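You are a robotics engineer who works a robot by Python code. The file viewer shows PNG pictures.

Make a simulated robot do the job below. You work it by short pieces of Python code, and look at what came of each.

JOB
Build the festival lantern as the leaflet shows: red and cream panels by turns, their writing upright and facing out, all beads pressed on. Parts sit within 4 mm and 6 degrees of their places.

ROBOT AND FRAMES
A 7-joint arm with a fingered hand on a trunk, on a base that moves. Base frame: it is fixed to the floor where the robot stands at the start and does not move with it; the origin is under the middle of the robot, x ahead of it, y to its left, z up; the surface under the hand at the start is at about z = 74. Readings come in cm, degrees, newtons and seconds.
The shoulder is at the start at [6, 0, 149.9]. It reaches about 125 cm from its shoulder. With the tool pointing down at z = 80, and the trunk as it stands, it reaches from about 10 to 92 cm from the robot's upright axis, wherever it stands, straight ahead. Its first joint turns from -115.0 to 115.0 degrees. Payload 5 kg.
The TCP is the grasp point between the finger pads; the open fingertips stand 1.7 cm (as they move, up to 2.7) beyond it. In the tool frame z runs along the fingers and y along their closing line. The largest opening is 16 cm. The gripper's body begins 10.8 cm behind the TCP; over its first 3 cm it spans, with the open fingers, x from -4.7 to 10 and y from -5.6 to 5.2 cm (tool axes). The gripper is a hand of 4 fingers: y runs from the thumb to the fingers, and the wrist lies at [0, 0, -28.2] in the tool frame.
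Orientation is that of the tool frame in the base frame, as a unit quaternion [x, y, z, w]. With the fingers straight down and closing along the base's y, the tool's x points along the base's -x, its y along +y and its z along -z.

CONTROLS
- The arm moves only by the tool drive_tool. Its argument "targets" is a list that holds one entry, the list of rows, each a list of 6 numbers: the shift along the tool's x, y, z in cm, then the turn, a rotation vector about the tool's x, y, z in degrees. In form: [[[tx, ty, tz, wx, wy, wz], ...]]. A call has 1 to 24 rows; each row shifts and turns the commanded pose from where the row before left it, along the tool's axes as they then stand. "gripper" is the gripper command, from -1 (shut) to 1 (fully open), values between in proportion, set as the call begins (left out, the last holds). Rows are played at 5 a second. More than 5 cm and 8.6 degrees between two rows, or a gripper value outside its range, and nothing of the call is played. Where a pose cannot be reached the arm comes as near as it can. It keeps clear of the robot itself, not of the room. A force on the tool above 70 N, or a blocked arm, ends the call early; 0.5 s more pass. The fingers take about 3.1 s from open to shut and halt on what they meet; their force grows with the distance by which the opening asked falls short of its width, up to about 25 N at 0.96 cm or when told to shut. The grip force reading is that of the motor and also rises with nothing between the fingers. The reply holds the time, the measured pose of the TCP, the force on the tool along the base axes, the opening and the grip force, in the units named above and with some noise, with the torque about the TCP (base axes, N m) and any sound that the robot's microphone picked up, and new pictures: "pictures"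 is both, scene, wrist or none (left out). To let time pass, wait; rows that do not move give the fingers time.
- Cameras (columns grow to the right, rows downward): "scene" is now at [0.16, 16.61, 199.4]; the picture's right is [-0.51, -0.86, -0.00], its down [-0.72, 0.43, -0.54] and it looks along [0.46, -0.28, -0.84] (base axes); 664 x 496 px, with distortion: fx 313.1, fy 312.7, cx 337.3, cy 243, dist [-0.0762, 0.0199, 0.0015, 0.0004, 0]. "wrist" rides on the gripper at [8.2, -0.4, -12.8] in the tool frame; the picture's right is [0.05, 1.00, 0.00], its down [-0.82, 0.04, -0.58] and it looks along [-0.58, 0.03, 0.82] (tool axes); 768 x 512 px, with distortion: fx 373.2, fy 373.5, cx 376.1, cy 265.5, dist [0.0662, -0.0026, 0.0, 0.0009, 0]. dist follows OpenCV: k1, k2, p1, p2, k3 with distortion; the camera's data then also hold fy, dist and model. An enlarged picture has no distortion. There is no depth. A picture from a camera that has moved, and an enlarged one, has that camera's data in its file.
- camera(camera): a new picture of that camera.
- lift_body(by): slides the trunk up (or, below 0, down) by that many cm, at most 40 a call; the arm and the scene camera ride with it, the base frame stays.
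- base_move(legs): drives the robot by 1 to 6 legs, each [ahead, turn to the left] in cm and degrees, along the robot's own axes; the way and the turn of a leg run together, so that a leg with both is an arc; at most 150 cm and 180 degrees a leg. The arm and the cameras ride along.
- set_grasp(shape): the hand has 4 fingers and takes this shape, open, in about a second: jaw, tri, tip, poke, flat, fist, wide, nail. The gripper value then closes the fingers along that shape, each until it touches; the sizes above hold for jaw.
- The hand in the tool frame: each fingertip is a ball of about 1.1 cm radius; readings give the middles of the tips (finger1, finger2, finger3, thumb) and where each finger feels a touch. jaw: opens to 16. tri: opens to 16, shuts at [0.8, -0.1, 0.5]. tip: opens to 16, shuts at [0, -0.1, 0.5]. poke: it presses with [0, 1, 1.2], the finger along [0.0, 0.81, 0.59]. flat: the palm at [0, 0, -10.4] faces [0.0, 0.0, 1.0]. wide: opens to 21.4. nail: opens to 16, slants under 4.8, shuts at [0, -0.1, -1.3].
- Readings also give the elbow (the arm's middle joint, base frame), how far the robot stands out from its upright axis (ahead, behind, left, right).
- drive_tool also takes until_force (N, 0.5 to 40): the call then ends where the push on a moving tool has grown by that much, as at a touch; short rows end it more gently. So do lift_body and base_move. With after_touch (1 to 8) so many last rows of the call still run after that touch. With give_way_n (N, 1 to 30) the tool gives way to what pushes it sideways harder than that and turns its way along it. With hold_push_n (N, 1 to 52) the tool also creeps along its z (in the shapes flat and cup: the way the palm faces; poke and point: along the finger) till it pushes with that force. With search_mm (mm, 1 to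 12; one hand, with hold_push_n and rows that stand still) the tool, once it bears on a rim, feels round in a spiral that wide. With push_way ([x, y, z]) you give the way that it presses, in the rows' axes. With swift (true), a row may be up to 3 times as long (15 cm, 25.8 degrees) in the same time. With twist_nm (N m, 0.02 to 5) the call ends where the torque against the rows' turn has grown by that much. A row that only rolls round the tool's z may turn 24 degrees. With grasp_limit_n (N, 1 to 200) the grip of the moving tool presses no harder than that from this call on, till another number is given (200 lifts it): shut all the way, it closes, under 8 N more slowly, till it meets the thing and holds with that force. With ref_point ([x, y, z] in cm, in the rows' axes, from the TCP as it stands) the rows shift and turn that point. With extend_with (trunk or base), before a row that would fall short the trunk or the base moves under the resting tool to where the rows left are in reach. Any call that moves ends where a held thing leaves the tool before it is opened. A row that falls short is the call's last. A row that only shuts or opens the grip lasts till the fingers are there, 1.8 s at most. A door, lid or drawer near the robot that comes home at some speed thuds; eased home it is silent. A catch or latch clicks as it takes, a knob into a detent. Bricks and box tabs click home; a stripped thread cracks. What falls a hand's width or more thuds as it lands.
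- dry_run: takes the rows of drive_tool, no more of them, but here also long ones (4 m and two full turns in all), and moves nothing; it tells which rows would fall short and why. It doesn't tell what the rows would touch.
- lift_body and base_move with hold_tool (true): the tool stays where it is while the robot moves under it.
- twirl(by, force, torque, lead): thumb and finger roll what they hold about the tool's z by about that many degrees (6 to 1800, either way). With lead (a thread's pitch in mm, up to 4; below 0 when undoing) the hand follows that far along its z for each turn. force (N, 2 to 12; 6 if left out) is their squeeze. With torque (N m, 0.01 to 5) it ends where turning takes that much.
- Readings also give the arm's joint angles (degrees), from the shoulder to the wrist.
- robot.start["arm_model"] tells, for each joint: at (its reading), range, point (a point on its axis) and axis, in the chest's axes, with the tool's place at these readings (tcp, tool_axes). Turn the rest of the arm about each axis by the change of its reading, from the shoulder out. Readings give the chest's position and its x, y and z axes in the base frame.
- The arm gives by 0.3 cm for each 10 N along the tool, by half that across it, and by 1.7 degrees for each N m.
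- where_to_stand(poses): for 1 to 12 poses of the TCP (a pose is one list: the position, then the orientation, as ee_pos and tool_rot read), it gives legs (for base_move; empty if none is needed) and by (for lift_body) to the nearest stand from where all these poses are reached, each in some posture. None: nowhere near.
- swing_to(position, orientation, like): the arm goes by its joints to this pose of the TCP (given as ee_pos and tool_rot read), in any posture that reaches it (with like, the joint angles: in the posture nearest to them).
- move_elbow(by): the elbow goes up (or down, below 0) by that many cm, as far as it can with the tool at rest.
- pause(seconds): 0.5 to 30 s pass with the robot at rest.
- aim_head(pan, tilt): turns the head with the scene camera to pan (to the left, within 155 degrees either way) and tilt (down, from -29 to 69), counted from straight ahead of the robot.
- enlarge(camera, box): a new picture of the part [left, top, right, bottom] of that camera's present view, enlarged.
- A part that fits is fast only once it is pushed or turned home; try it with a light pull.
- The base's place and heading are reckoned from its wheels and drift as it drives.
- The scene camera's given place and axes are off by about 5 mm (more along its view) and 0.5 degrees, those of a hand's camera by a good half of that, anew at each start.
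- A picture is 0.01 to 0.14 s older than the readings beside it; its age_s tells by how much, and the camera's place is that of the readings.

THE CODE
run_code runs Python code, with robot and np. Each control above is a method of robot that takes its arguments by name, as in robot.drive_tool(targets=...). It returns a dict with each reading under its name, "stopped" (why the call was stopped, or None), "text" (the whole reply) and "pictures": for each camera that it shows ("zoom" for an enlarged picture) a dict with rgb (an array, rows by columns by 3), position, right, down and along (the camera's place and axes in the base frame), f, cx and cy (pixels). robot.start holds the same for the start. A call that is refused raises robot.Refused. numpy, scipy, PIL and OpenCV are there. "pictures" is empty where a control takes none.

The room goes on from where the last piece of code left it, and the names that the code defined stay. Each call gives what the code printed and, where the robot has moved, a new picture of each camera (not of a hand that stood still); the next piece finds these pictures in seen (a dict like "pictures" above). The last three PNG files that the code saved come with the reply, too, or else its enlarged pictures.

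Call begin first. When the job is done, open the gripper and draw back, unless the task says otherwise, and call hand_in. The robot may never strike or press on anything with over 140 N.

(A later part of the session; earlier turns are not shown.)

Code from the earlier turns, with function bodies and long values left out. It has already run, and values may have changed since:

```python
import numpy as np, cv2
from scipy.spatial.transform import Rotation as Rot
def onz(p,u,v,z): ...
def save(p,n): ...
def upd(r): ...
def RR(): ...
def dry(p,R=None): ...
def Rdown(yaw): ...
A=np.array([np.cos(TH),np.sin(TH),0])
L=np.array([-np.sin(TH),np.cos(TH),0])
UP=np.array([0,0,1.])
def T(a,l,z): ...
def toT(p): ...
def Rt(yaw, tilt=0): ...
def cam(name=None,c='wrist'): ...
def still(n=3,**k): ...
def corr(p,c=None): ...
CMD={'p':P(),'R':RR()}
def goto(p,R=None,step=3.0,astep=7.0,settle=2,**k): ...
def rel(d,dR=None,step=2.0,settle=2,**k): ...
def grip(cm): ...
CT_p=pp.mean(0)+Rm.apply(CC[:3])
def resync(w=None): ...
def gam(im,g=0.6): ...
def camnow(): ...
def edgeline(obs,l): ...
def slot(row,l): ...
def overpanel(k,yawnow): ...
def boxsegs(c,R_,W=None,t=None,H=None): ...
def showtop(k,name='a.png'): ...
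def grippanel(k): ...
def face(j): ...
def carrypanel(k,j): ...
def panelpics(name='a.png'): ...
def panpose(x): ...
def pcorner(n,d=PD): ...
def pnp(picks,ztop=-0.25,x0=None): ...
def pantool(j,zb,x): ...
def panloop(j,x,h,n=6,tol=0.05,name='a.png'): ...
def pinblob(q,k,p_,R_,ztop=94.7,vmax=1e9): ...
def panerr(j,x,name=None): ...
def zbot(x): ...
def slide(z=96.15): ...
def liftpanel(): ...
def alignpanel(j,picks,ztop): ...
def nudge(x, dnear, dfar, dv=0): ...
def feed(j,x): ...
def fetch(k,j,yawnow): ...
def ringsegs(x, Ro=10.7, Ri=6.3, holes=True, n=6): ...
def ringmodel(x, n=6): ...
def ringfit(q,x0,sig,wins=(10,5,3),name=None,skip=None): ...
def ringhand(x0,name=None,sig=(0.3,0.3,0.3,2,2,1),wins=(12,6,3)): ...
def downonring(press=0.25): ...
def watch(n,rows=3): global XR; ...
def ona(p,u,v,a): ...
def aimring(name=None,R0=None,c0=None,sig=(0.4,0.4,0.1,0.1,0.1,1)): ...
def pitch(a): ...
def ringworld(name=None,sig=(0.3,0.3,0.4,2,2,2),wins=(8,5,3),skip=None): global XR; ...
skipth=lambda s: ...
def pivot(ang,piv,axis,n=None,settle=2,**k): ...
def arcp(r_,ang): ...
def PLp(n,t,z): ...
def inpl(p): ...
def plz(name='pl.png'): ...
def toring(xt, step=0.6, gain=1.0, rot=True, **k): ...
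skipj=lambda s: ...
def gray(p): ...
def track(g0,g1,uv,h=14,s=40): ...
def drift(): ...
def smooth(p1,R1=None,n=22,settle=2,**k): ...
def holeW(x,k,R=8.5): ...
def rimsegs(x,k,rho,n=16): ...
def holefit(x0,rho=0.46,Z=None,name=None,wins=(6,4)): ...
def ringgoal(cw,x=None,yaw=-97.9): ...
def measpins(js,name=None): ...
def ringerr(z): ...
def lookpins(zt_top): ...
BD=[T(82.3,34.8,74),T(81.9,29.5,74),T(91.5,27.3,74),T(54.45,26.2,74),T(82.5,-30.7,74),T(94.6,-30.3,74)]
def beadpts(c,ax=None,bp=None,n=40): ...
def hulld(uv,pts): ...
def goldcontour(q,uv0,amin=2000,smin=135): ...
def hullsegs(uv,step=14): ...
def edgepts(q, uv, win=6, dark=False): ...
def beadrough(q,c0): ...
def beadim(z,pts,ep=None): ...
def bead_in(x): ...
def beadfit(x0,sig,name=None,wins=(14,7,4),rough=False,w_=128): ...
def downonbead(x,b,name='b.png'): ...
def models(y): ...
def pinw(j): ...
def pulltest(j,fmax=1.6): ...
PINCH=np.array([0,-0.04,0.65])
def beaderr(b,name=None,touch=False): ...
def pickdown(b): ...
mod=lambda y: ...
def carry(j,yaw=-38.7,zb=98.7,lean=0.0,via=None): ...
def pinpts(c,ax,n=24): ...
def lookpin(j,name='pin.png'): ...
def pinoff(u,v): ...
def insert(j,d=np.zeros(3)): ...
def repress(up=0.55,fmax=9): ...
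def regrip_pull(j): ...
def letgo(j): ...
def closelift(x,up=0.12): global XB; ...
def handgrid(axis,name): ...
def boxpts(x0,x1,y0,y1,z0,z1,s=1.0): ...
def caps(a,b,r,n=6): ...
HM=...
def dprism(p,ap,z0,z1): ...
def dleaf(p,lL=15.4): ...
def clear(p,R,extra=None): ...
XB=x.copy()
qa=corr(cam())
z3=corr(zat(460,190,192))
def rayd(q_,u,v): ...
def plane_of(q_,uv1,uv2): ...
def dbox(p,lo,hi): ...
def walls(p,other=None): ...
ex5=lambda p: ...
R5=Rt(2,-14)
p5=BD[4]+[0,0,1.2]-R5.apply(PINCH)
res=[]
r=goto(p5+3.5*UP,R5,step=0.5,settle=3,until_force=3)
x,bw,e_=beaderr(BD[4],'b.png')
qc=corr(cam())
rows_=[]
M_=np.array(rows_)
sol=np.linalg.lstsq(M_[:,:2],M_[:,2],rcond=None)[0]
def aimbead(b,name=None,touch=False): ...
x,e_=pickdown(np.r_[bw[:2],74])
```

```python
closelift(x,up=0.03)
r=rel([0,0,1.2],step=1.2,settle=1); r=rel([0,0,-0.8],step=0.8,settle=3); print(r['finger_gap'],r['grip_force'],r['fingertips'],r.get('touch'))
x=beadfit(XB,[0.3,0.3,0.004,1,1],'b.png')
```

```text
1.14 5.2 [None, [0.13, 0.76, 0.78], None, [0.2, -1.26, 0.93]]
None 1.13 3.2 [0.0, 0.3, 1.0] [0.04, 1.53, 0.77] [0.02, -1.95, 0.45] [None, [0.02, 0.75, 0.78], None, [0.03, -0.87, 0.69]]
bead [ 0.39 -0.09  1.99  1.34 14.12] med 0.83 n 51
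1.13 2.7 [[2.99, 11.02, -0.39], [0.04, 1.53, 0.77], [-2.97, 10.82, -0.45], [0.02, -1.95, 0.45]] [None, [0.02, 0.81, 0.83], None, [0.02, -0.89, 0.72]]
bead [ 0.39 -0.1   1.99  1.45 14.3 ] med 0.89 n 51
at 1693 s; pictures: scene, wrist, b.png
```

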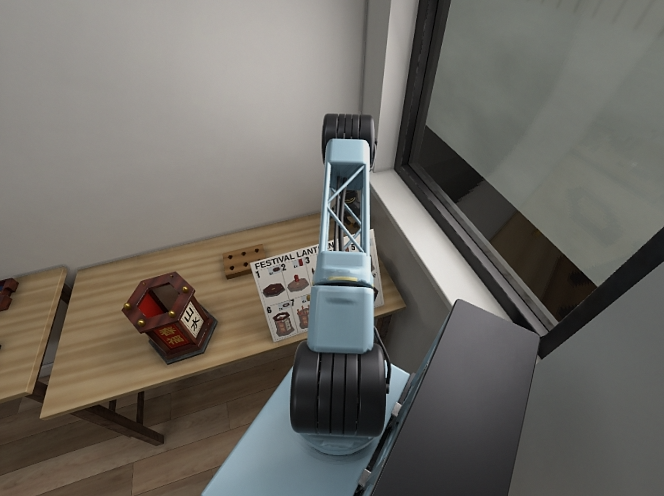

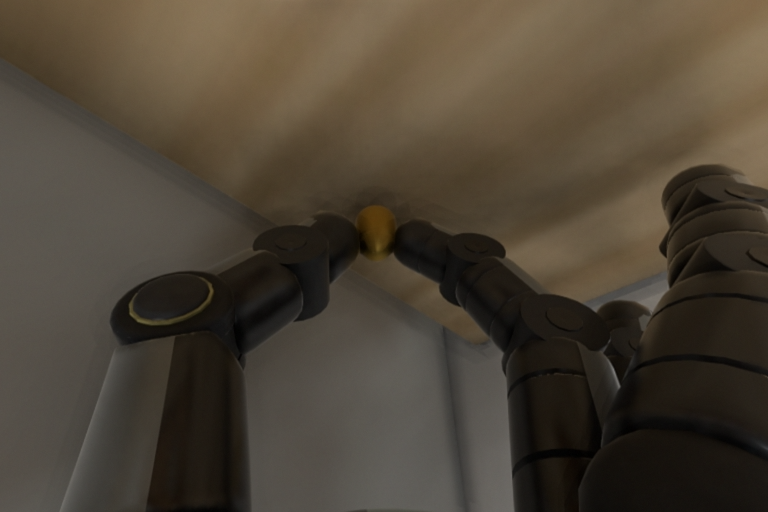

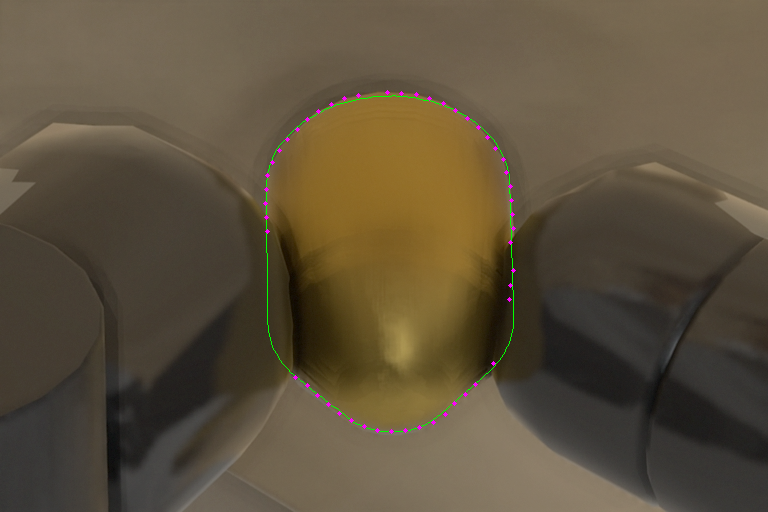

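```python
XB=x.copy()
r=smooth(CMD['p']+13*L-0.8*UP-0.3*A,n=20,settle=1,until_force=4); print(r['stopped'],r['grip_force'])
r=rel([0,0,-2.0],step=0.1,settle=0,until_force=1.5); r=still(2); print(r['mean force'],r.get('touch'))
w,p_,R_=camnow(); b5=p_+R_.apply(XB[:3]); print(toT(b5)); b5[2]=74
r=still(4,gripper=grip(3.4)); print(r['finger_gap'])
r=rel([0,0,3.5],step=0.6,settle=1)
Rv=Rdown(-30); print(clear(b5+[0,0,1.85],Rv,ex5))
r=goto(b5+[0,0,5.2],Rv,step=1.0,astep=5,settle=3,until_force=4); print(r['stopped'])
x,bw,e_=beaderr(b5,'b.png')
```

```text
None 2.5
STOPPED/RESYNC: stopped in row 12: the force on the tool changed by as much as was asked; the commanded pose now lies on the row's line, as far along as the tool got [ 0.09 -0.05  0.98  0.04 -0.01  0.05] []
[0.01, 0.31, 0.72] [None, [0.07, 0.77, 0.82], None, [0.12, -1.11, 0.84]]
[ 82.08 -17.8   74.01]
3.41
[(0.4, 'thumb/wall'), (2.1, 'spare/wall'), (8.1, 'f2/wall')]
None
bead [ 0.03  0.05  5.17 -0.15 -0.  ] med 0.37 n 47
bead at [ 82.08 -17.86  74.  ] tcp [ 82.05 -17.89  79.17]
err [ 0.07  0.04 -4.52]
at 1708 s; pictures: scene, wrist, b.png
```

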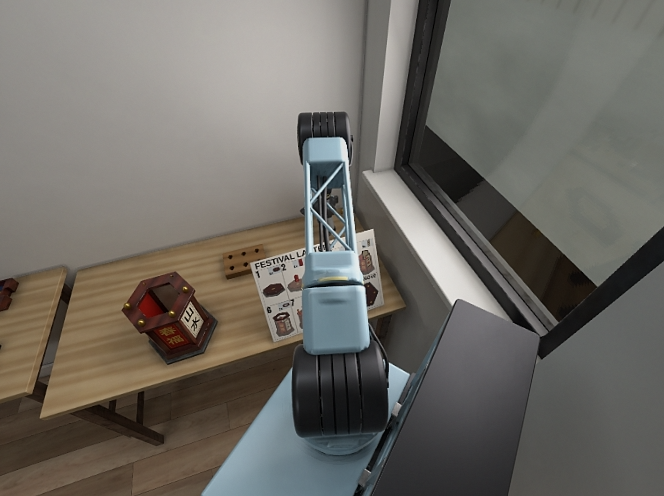

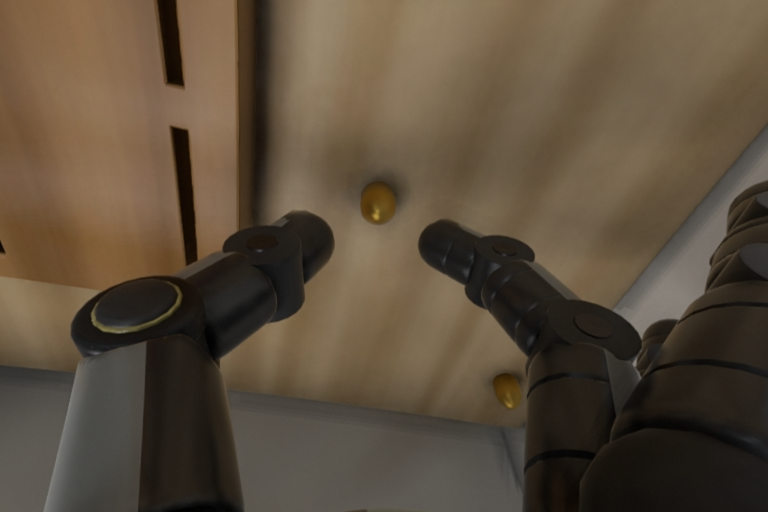

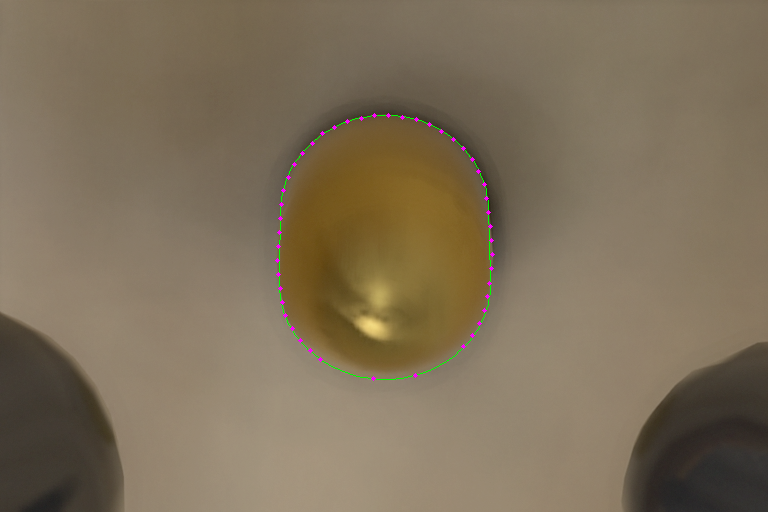

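```python
Rv=Rdown(-5); b5=np.r_[bw[:2],74]; print(clear(b5+[0,0,1.85],Rv,ex5))
r=goto(b5+[0,0,5.0],Rv,step=1.0,astep=5,settle=3,until_force=4); print(r['stopped'])
x,e_=pickdown(b5)
assert np.hypot(*e_[:2])<0.2
closelift(x,up=0.1)
```

```text
[(1.0, 'thumb/wall'), (2.8, 'spare/wall'), (7.7, 'f2/wall')]
None
bead [ 0.11  0.02  4.93  0.16 -0.25] med 0.59 n 55
bead at [ 81.99 -17.82  74.  ] tcp [ 82.03 -17.94  78.93]
err [-0.01  0.14 -4.28]
bead [-0.17  0.02  2.62  0.2  -0.16] med 0.35 n 60
bead at [ 82.09 -17.84  74.  ] tcp [ 81.98 -17.73  76.62]
err [ 0.14 -0.1  -1.97]
STOPPED/RESYNC: stopped in row 11: the force on the tool changed by as much as was asked; the commanded pose now lies on the row's line, as far along as the tool got [ 0.14 -0.01  0.56  0.19 -0.21 -0.08] []
[-0.41, -0.07, 1.23] [None, None, None, [-0.27, -3.37, 1.88]]
table by touch 74.07040240416418
bead [ 0.11 -0.07  1.85  0.13 -0.22] med 0.42 n 63
bead at [ 81.99 -17.78  74.07] tcp [ 82.11 -17.84  75.92]
err [-0.09  0.08 -1.2 ]
table by touch 74.075029010507
bead [-0.01 -0.1   1.85  0.17 -0.07] med 0.45 n 64
bead at [ 82.07 -17.85  74.08] tcp [ 82.15 -17.78  75.93]
err [-0.04 -0.04 -1.2 ]
1.16 6.4 [None, [0.0, 0.86, 0.79], None, [0.01, -0.92, 0.77]]
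None 1.16 5.8 [-0.6, 0.3, 0.5] [-0.01, 1.6, 0.69] [0.0, -1.92, 0.41] [None, [-0.05, 0.86, 0.81], None, [0.01, -0.85, 0.75]]
bead [-0.01 -0.03  1.93 -2.7  -1.15] med 0.57 n 45
at 1722 s; pictures: scene, wrist, b0.png, b.png
```

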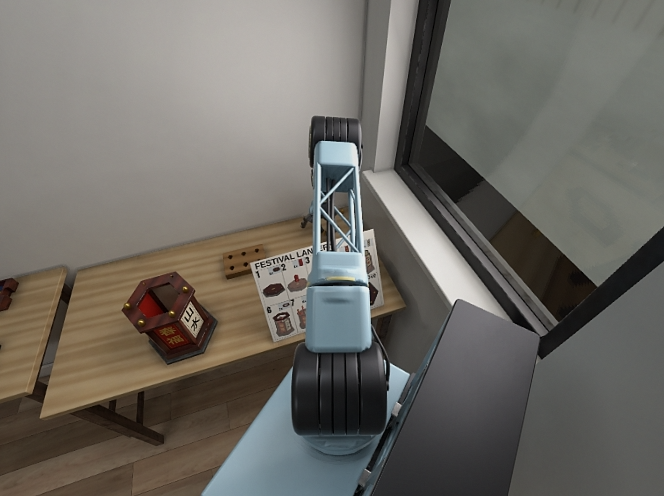

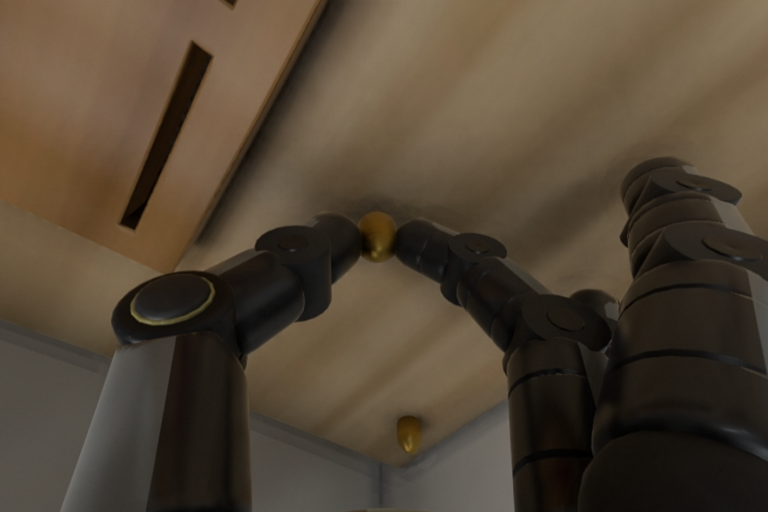

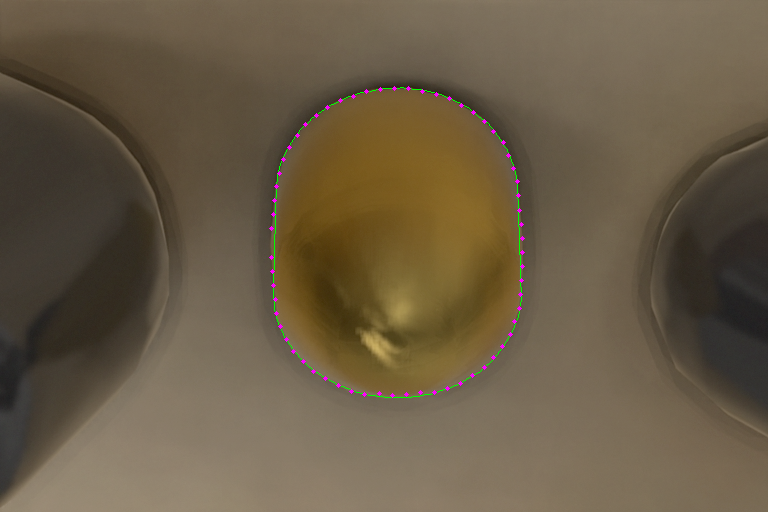

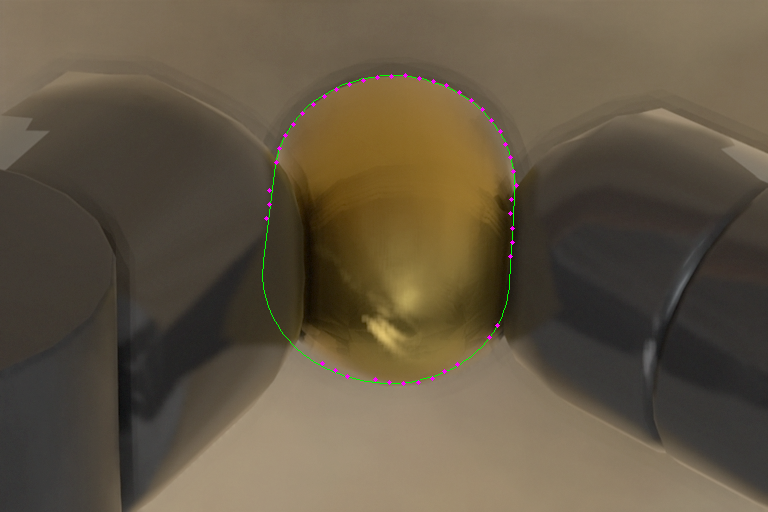

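```python
XB[3:]=0; XB[1]=-0.06
r=smooth(T(80,-15,92),n=12,settle=0)
carry(5,-5,zb=98.9,via=T(79,-8,105))
x=beadfit(XB,[0.3,0.3,0.004,1,1],'b.png'); XB[:2]=x[:2]
z=lookpin(5)
s=upd(robot.aim_head(pan=-25,tilt=52))
```

```text
None 1.15 6.2 [0.02, 1.57, 0.68] [0.0, -1.92, 0.41] [None, [-0.05, 0.96, 0.79], None, [-0.03, -0.9, 0.72]]
bead [-0.01 -0.05  1.93  2.36  0.02] med 0.27 n 44
pin(model)-bead [ 0.16 -0.07  0.  ] height 2.75 tip px 376 269
at 1735 s; pictures: scene, wrist, b.png, pin.png
```

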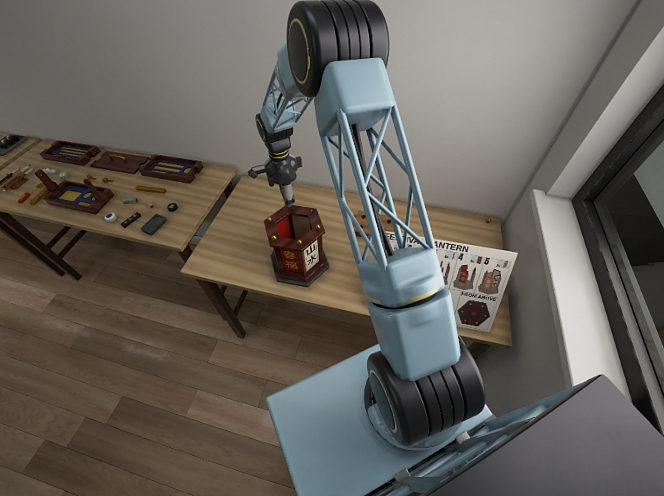

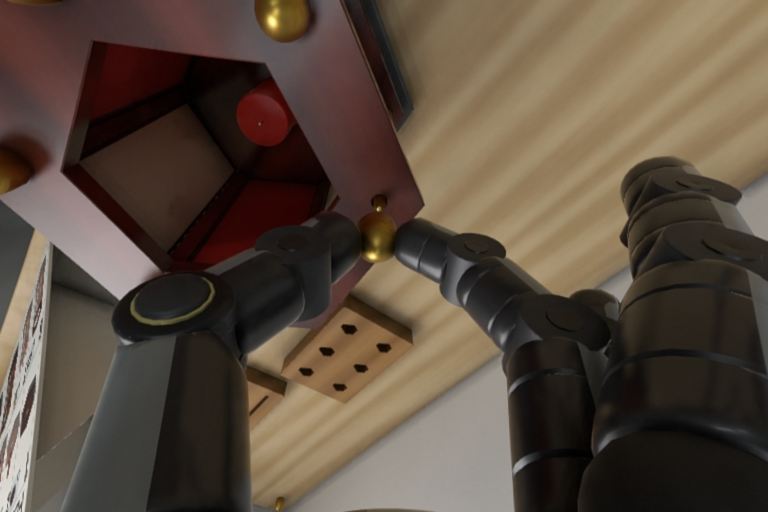

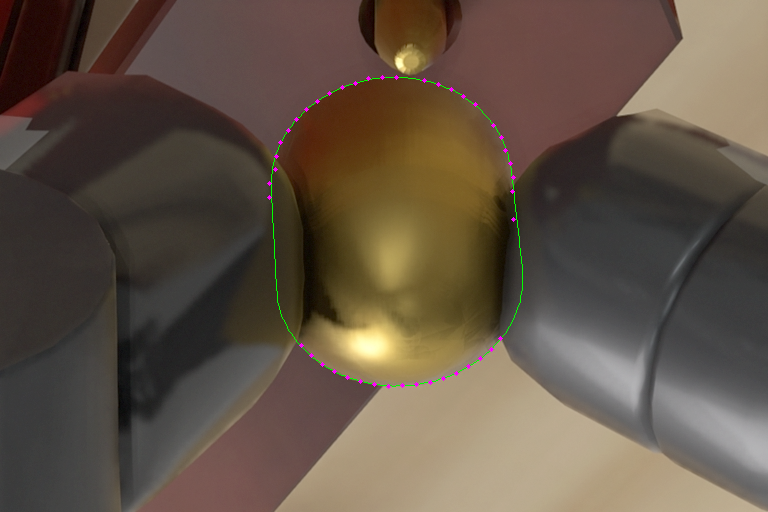

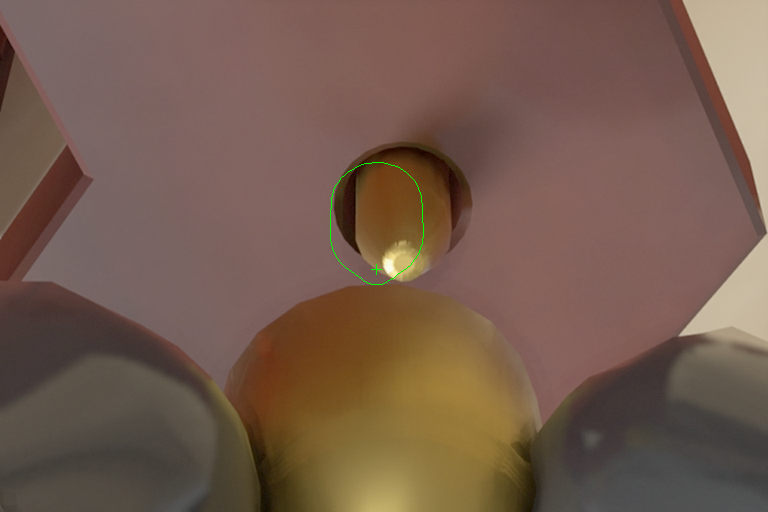

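```python
d=pinoff(402,263)
r=rel(d*1.0-0.95*UP,step=0.3,settle=3,until_force=2.5); print(r['stopped'])
z=lookpin(5)
```

```text
pin - bead [0.1  0.13 0.  ]
None
pin(model)-bead [-0.01 -0.11  0.  ] height 1.89 tip px 401 281
at 1737 s; pictures: scene, wrist, pin.png
```

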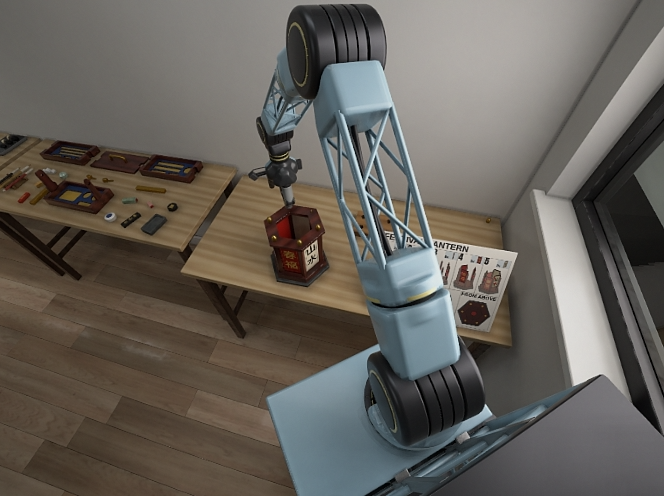

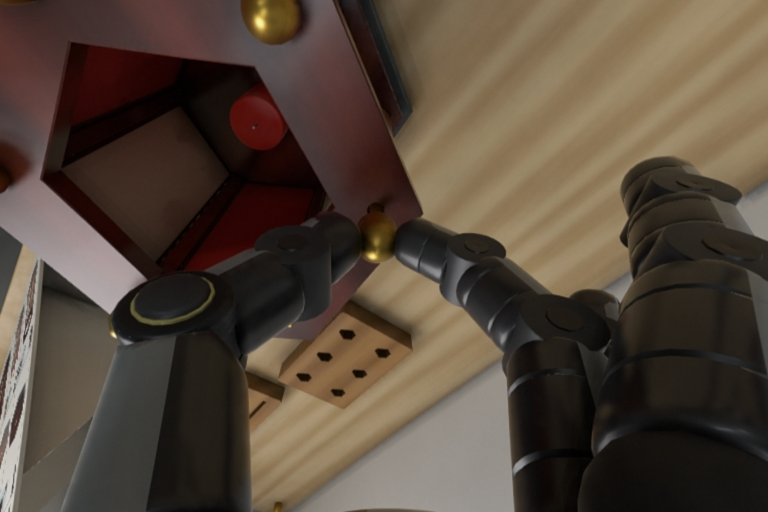

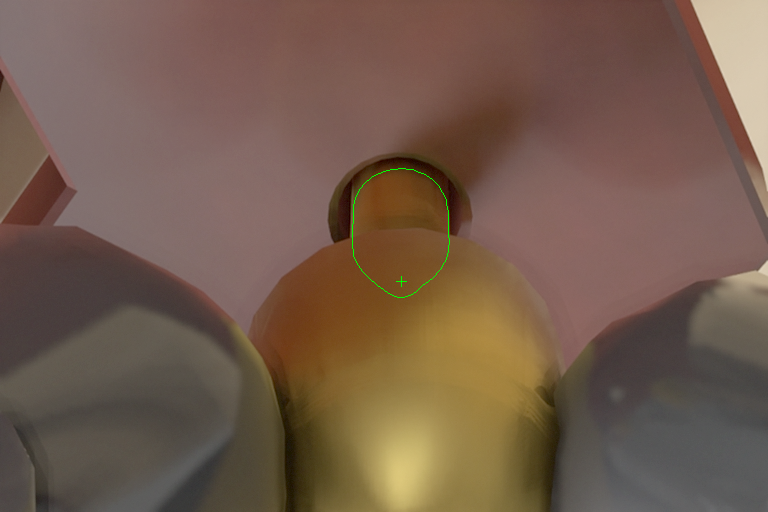

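```python
ok=insert(5)
```

```text
stage 1 None [0.7, -0.3, 0.0] height 0.21 [None, [0.05, 0.95, 0.8], None, [-0.01, -0.88, 0.75]]
[-0.03, -0.15, -0.13] height 0.21 5.7 [None, [0.08, 0.85, 0.9], None, [0.01, -0.91, 0.68]]
SOUND ['heard: snap']
[0.23, 0.07, 2.0] height 0.14 6.3 [None, [0.03, 0.96, 0.92], None, [0.06, -0.85, 0.62]]
[-0.06, -0.11, 4.26] height 0.09 6.0 [None, [-0.02, 0.82, 0.78], None, [0.08, -0.95, 0.63]]
[0.48, -0.41, 4.47] height 0.09 6.2 [None, [0.03, 0.77, 0.74], None, [0.01, -0.92, 0.53]]
[0.24, 0.37, 7.01] height 0.02 5.9 [None, [-0.08, 0.74, 0.73], None, [-0.01, -1.07, 0.76]]
snap True
bead [-0.03 -0.03  1.93  0.55  1.82] med 0.32 n 42
at 1747 s; pictures: scene, wrist, b.png
```

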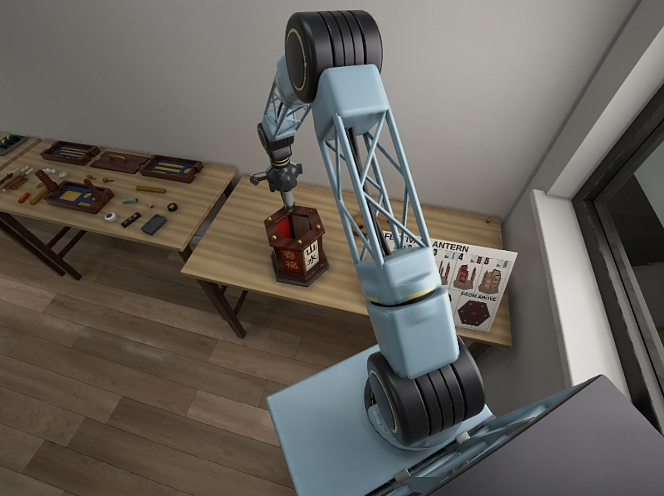

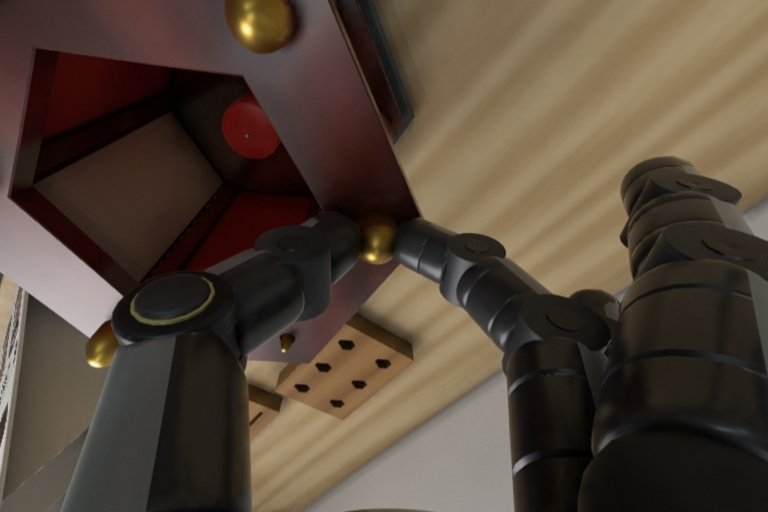

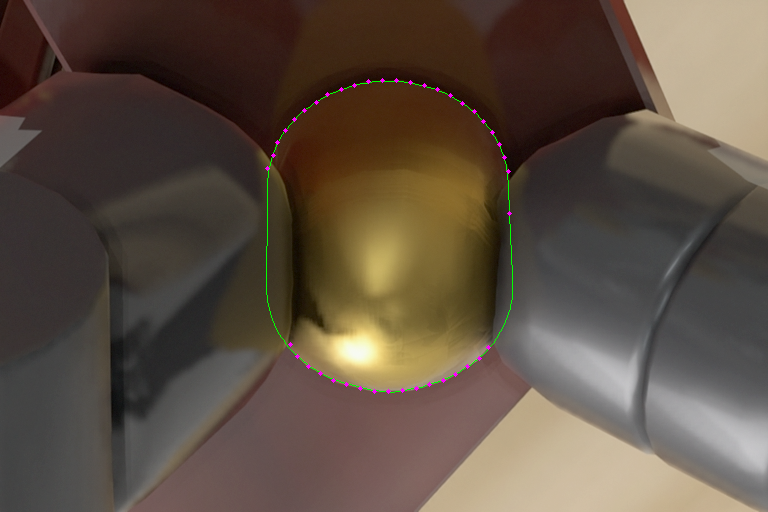

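```python
r=rel([0,0,0.2],settle=1)
o=pulltest(5,1.2); letgo(5)
r=rel([0,0,4.0],step=1.5,settle=0)
r=still(12,gripper=1.0); print(r['finger_gap'],r['fingertips'])
HM_closed=dict(HM)
HM['thumb']=np.vstack([caps([0,-9.3,0.4],[0,-9.1,-2.2],1.35),caps([0,-9.1,-2.2],[0,-8.6,-5.5],1.6),caps([0,-8.6,-5.5],[0,-4,-10.4],1.7)])
HM['f2']=np.vstack([caps([0,9.1,0.6],[0,8,-5],1.3),caps([0,8,-5],[0,4,-10.4],1.4)])
HM_open=dict(HM)
def walls6(p): return np.min([97.9-p@A,p@L+39.1,dbox(p,[0,-45,99.5],[85.5,-34,104]),dbox(p,[62.5,-26.3,74],[75.6,5.5,76.6])],0)
TH=np.array([0,-9.3,0.4]); BD[5]=T(94.2,-30.55,74)
def dragpose(u,lean,roll=1.5,gap=0.45,b=None):
    R_=Rt(u-38.7,lean); ud=Rdown(u-38.7).apply([0,1,0]); R_=Rot.from_rotvec(np.radians(roll)*np.cross(ud,UP))*R_
    return (BD[5] if b is None else b)-ud*(0.88+1.15+gap)+1.35*UP-R_.apply(TH),R_,ud
for u in (108,113,118,123):
    for lean in (-4,-8):
        p_,R_,ud=dragpose(u,lean); print(u,lean,clear(p_,R_,walls6),clear(p_+3*UP,R_,walls6)[0],toT(p_))
```

```text
pull [(2.72, 1.99), (1.05, 2.22), (0.76, 2.01), (0.64, 2.01), (-1.0, 2.05), (-1.35, 2.09)]
STOPPED/RESYNC: stopped in row 7: the force on the tool changed by as much as was asked; the commanded pose now lies on the row's line, as far along as the tool got [-0.03  0.03  0.18 -0.12  0.01  0.28] []
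3.51 [-0.13, 0.07, 0.25]
16.0 [[3.01, 12.48, -1.5], [-0.04, 9.09, 0.6], [-3.02, 12.22, -1.25], [0.06, -9.24, 0.43]]
108 -4 [(-0.2, 'block/wall'), (-0.0, 'palm/wall'), (1.2, 'wrist/wall')] (-0.2, 'block/wall') [ 92.07 -24.09  75.99]
108 -8 [(0.7, 'block/wall'), (0.7, 'palm/wall'), (1.6, 'thumb/wall')] (0.7, 'block/wall') [ 92.04 -24.09  75.99]
113 -4 [(0.2, 'palm/wall'), (0.4, 'block/wall'), (1.3, 'thumb/wall')] (0.2, 'palm/wall') [ 91.51 -24.3   75.99]
113 -8 [(0.9, 'palm/wall'), (1.3, 'block/wall'), (1.4, 'thumb/wall')] (0.9, 'palm/wall') [ 91.49 -24.31  75.99]
118 -4 [(0.4, 'palm/wall'), (1.0, 'block/wall'), (1.2, 'thumb/wall')] (0.4, 'palm/wall') [ 90.98 -24.55  75.99]
118 -8 [(1.0, 'wrist/wall'), (1.1, 'palm/wall'), (1.2, 'thumb/wall')] (1.1, 'palm/wall') [ 90.96 -24.57  75.99]
123 -4 [(0.7, 'palm/wall'), (1.0, 'thumb/wall'), (1.7, 'block/wall')] (0.7, 'palm/wall') [ 90.47 -24.86  75.99]
123 -8 [(0.4, 'wrist/wall'), (1.0, 'thumb/wall'), (1.3, 'palm/wall')] (1.0, 'thumb/wall') [ 90.45 -24.87  75.99]
at 1765 s; pictures: scene, wrist, b.png
```

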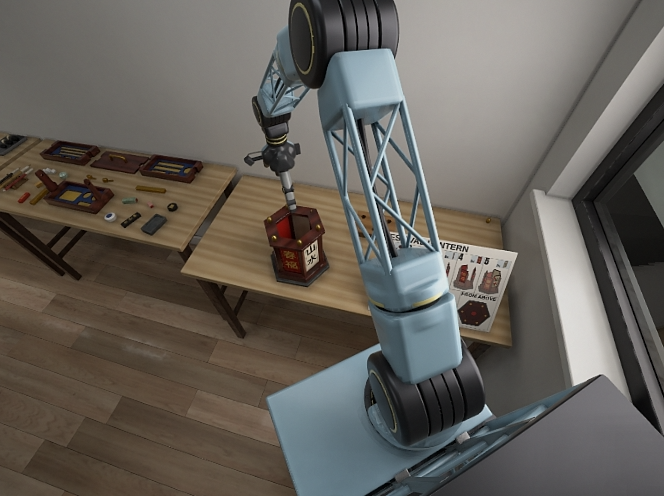

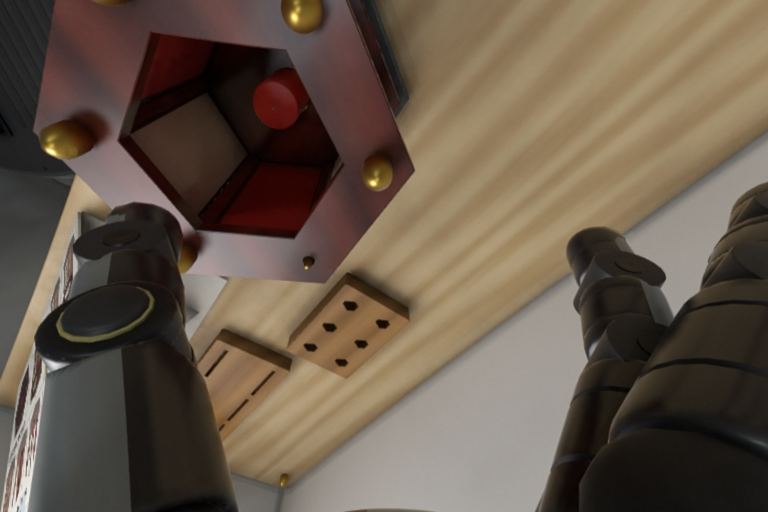

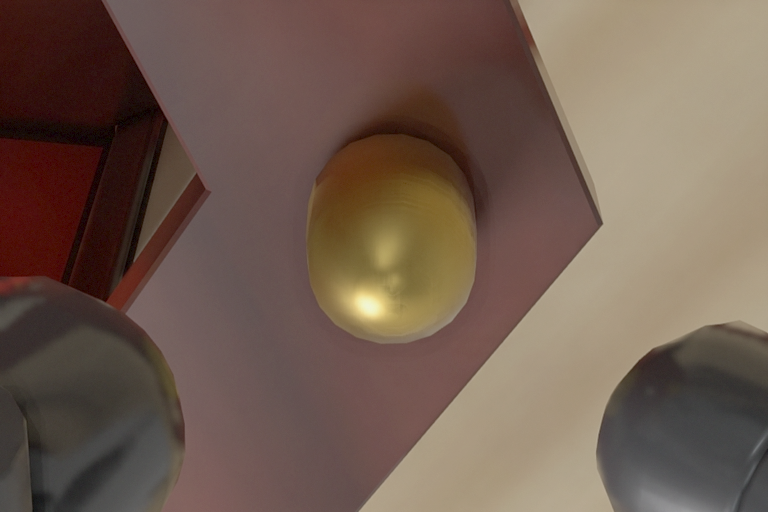

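```python
p6,R6,ud=dragpose(114,-10,roll=1.0); print(clear(p6,R6,walls6))
o=-3*A+7*L
print([clear(p6+o+h*UP,R6,walls6)[0] for h in (3,10,15,20,25,30)]); print(dry(p6,R6))
r=goto(T(74,20,107),Rdown(35),step=2.5,astep=6,settle=0)
r=goto(p6+o-3*A+30*UP,R6,step=2.5,astep=6,settle=0)
r=goto(p6+o+20*UP,R6,step=1.2,settle=0,until_force=4); assert not r['stopped']
r=goto(p6+o+3.4*UP,R6,step=1.0,settle=3,until_force=4); print(r['stopped'],toT(r['elbow']),r['joint angles'])
x,bw,p_,R_=aimbead(BD[5],'b.png')
qd=corr(cam()); save(gam(qd['rgb'],0.6),'w.png')
```

```text
[(1.1, 'wrist/wall'), (1.3, 'palm/wall'), (1.3, 'thumb/wall')]
[(4.3, 'palm/wall'), (4.3, 'palm/wall'), (4.3, 'palm/wall'), (4.3, 'palm/wall'), (4.3, 'palm/wall'), (4.3, 'palm/wall')]
every row is in reach
fingertips at the last pose, as now bent (base frame): [[55.7, -63.2, 77.0], [58.1, -67.3, 75.4], [61.4, -65.0, 77.8], [53.2, -85.0, 75.3]]
None
None [ 48.26 -18.41 136.96] [67.7, 72.7, 22.9, 67.4, -23.8, 36.9, -118.2]
bead [  0.64 -14.2    5.3    0.71  10.1 ] med 0.92 n 59
bead at [ 94.24 -30.54  74.  ] tcp [ 88.26 -17.73  79.52]
at 1784 s; pictures: scene, wrist, b.png, w.png
```

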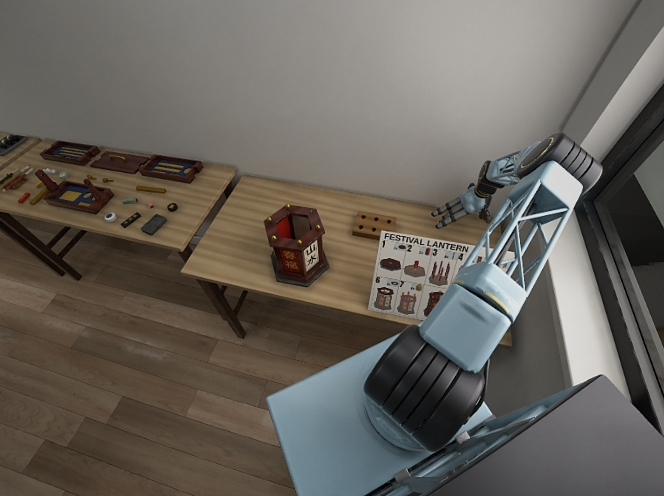

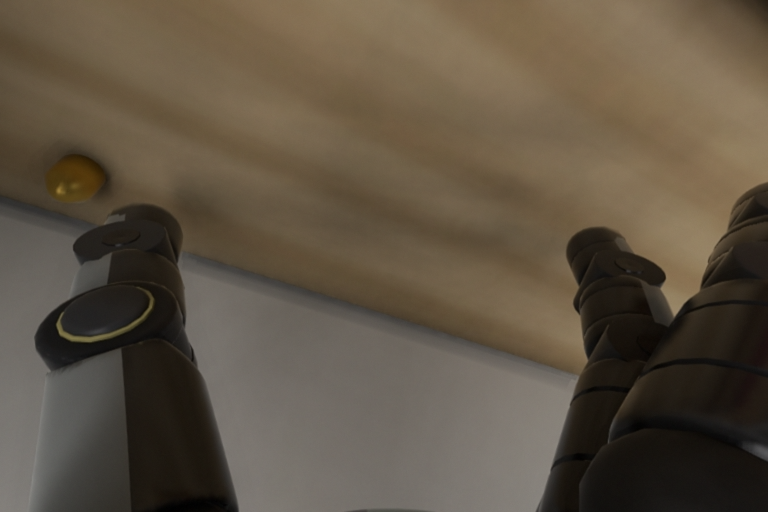

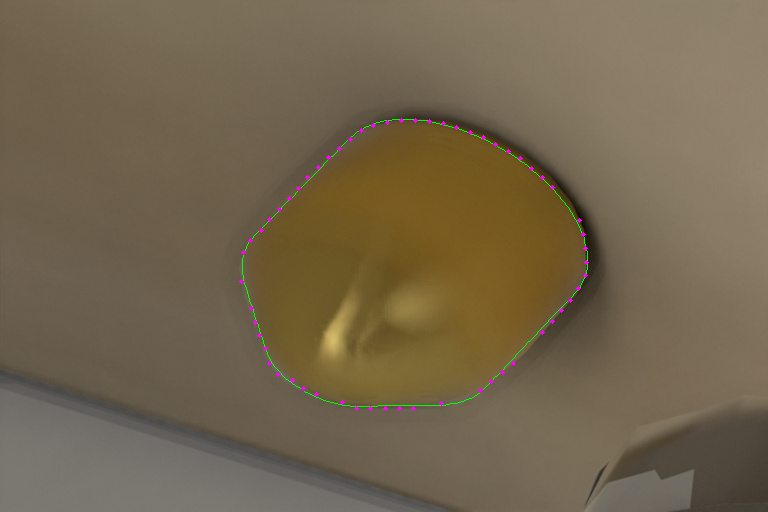

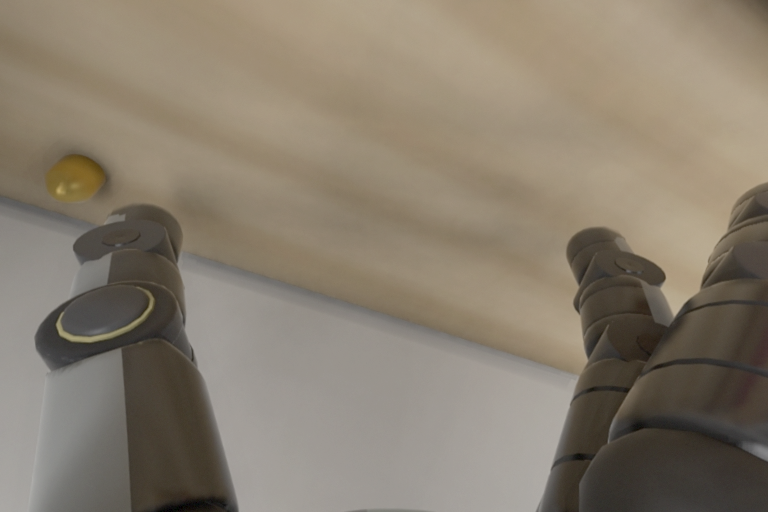

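```python
print([toT(onz(qd,u,v,74)).round(2) for u,v in ((2,196),(300,287),(570,373))])
r=upd(robot.move_elbow(by=3)); print(toT(r['elbow']),r['joint angles']); resync()
BD[5]=np.r_[bw[:2],74]; p6,R6,ud=dragpose(114,-10,roll=1.0)
r=goto(p6+3.2*UP,R6,step=0.4,settle=3,until_force=2.5); print(r['stopped'],toT(r['elbow']),r['wrist_force'])
def thumberr(b,name='b.png',touch=None):
    x,bw,p_,R_=aimbead(b,name); th=p_+R_.apply(TH); e_=bw-th; side=np.cross(UP,ud)
    print('along',(e_@ud).round(2),'side',(e_@side).round(2),'thumb z',th[2].round(2)); return bw,e_@ud,e_@side,side
bw,al,sd,side=thumberr(BD[5])
```

```text
[array([ 97.71, -34.1 ,  74.  ]), array([ 98.06, -18.58,  74.  ]), array([98.69,  6.3 , 74.  ])]
[ 49.91 -13.71 138.09] [60.7, 70.8, 9.9, 67.4, -3.4, 35.2, -130.4]
None [ 49.77 -16.67 132.44] [-0.6, -0.2, 0.4]
bead [ 0.76 -6.95  4.81  1.08  9.8 ] med 0.7 n 56
bead at [ 94.23 -30.42  74.  ] tcp [ 91.39 -24.18  79.02]
along 2.44 side -0.02 thumb z 78.44
at 1790 s; pictures: scene, wrist, b.png
```

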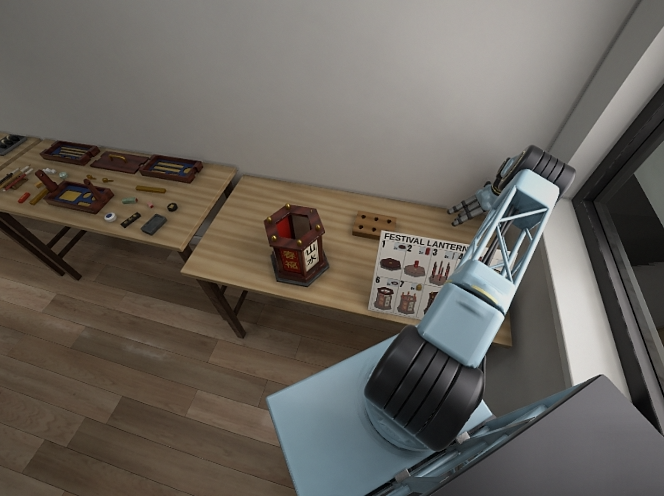

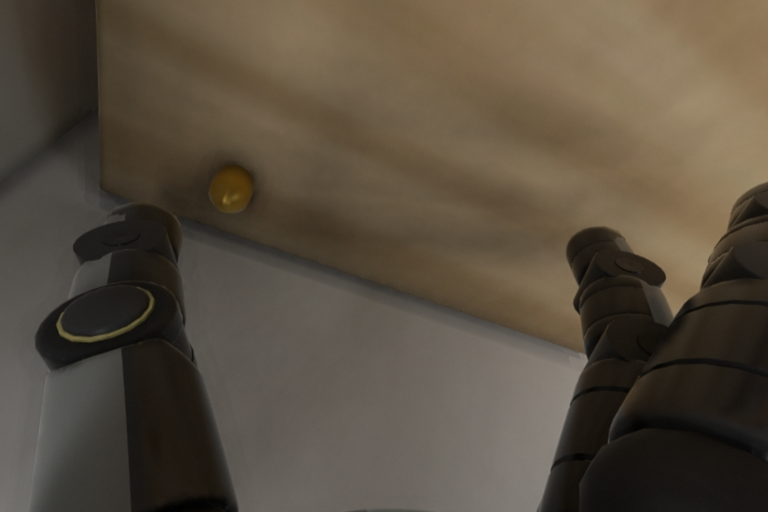

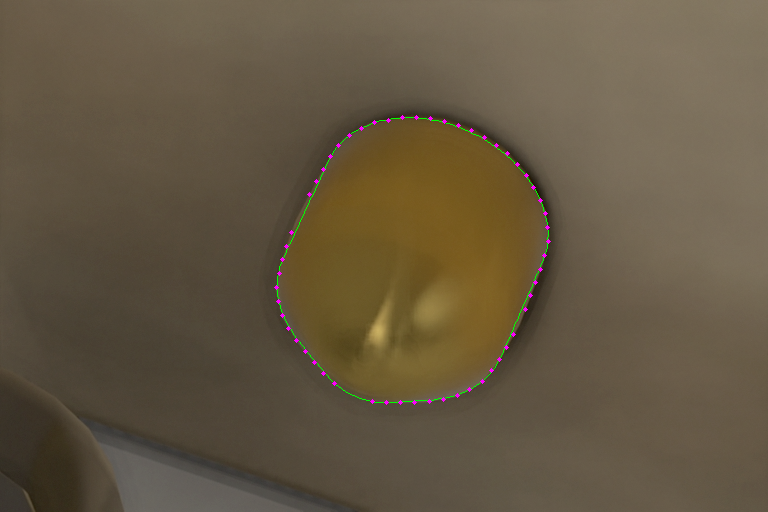

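```python
r=rel([0,0,-2.4],step=0.3,settle=1,until_force=2.0); print(r['stopped'],r.get('touch'))
assert not r['stopped']
r=rel([0,0,-1.3],step=0.1,settle=0,until_force=2.0); r=still(2); print(r['mean force'],r.get('touch'))
r=rel([0,0,0.17],settle=2)
bw,al,sd,side=thumberr(BD[5],'b0.png')
assert abs(sd)<0.3 and al>1.9
r=rel(side*sd*0.7+ud*3.0,step=0.25,settle=2,until_force=2.5); print(r['stopped'],r['wrist_force'],r.get('touch'))
bw,al,sd,side=thumberr(np.r_[bw[:2],74]+ud*2.6)
```

```text
None None
STOPPED/RESYNC: stopped in row 12: the force on the tool changed by as much as was asked; the commanded pose now lies on the row's line, as far along as the tool got [ 0.03  0.06  0.25 -0.06  0.23 -0.05] []
[0.16, 0.36, 1.0] [None, None, None, [0.22, -9.29, 1.56]]
bead [ 0.17 -6.97  1.71  1.07  9.8 ] med 0.91 n 65
bead at [ 94.12 -30.45  74.  ] tcp [ 91.2  -24.16  75.86]
along 2.35 side -0.06 thumb z 75.28
None [-0.6, -0.5, 0.1] None
bead [-0.48 -7.25  1.76  1.08  9.84] med 0.95 n 67
bead at [ 93.66 -27.78  74.  ] tcp [ 89.94 -21.47  75.9 ]
along 2.01 side -0.81 thumb z 75.33
at 1799 s; pictures: scene, wrist, b0.png, b.png
```

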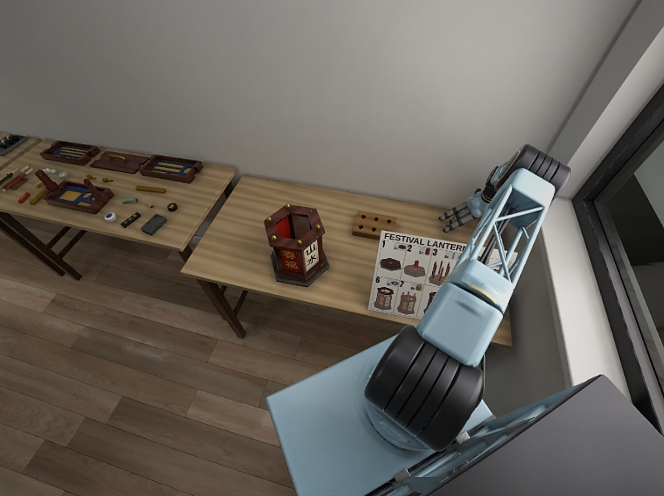

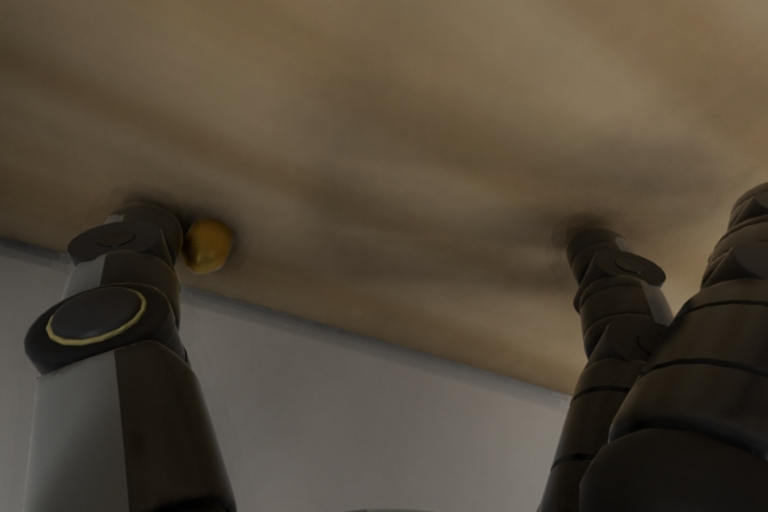

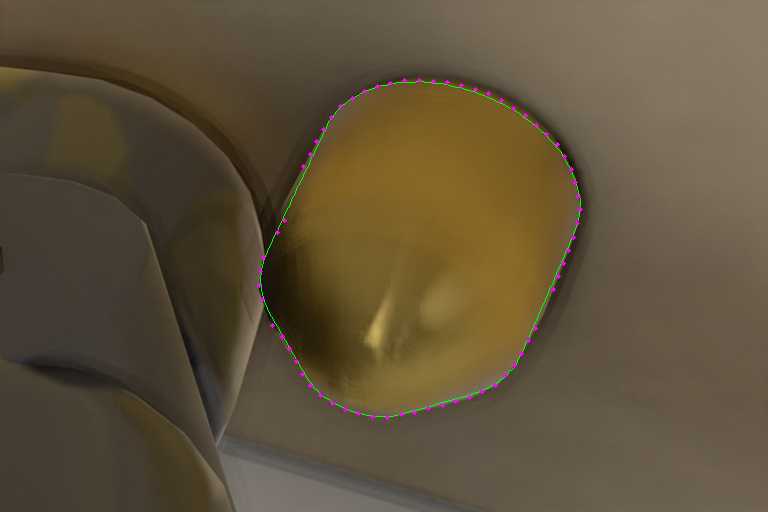

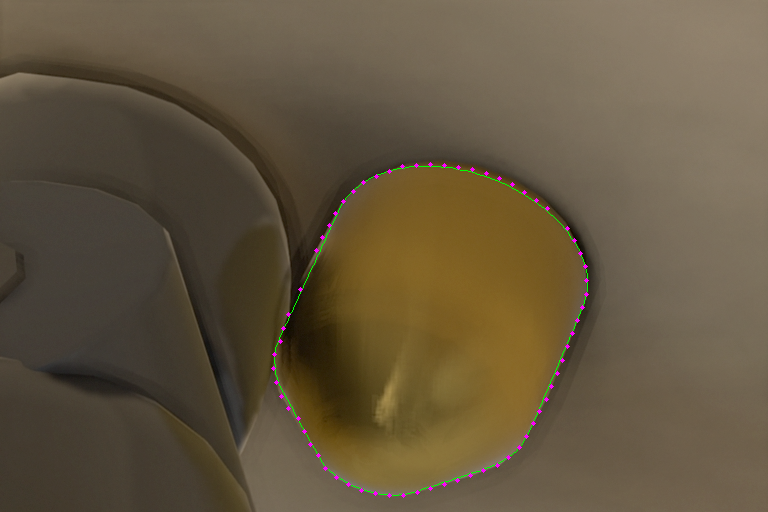

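```python
def stroke(bw,al,sd,want,ln):
    r=rel(ud*(al-2.6),step=0.3,settle=0,until_force=2.5)
    r=rel(side*(sd-want),step=0.3,settle=3,until_force=2.5); assert not r['stopped']
    bw,al,sd,_=thumberr(np.r_[bw[:2],74],None)
    r=rel(side*(sd-want)*0.6+ud*(al-2.25+ln),step=0.25,settle=2,until_force=2.5); assert not r['stopped']
    bw,al,sd,_=thumberr(np.r_[bw[:2],74]+ud*ln); return bw,al,sd
bw,al,sd=stroke(bw,al,sd,0.25,2.2)
```

```text
bead [ 0.67 -6.68  1.65  1.09  9.79] med 0.88 n 69
bead at [ 93.48 -27.85  74.  ] tcp [ 91.13 -21.62  75.88]
along 2.64 side 0.43 thumb z 75.3
bead [ 1.04 -7.09  1.46  1.12  9.35] med 0.73 n 73
bead at [ 92.17 -25.92  74.  ] tcp [ 90.08 -19.16  75.69]
along 2.27 side 0.89 thumb z 75.12
at 1805 s; pictures: scene, wrist, b.png
```

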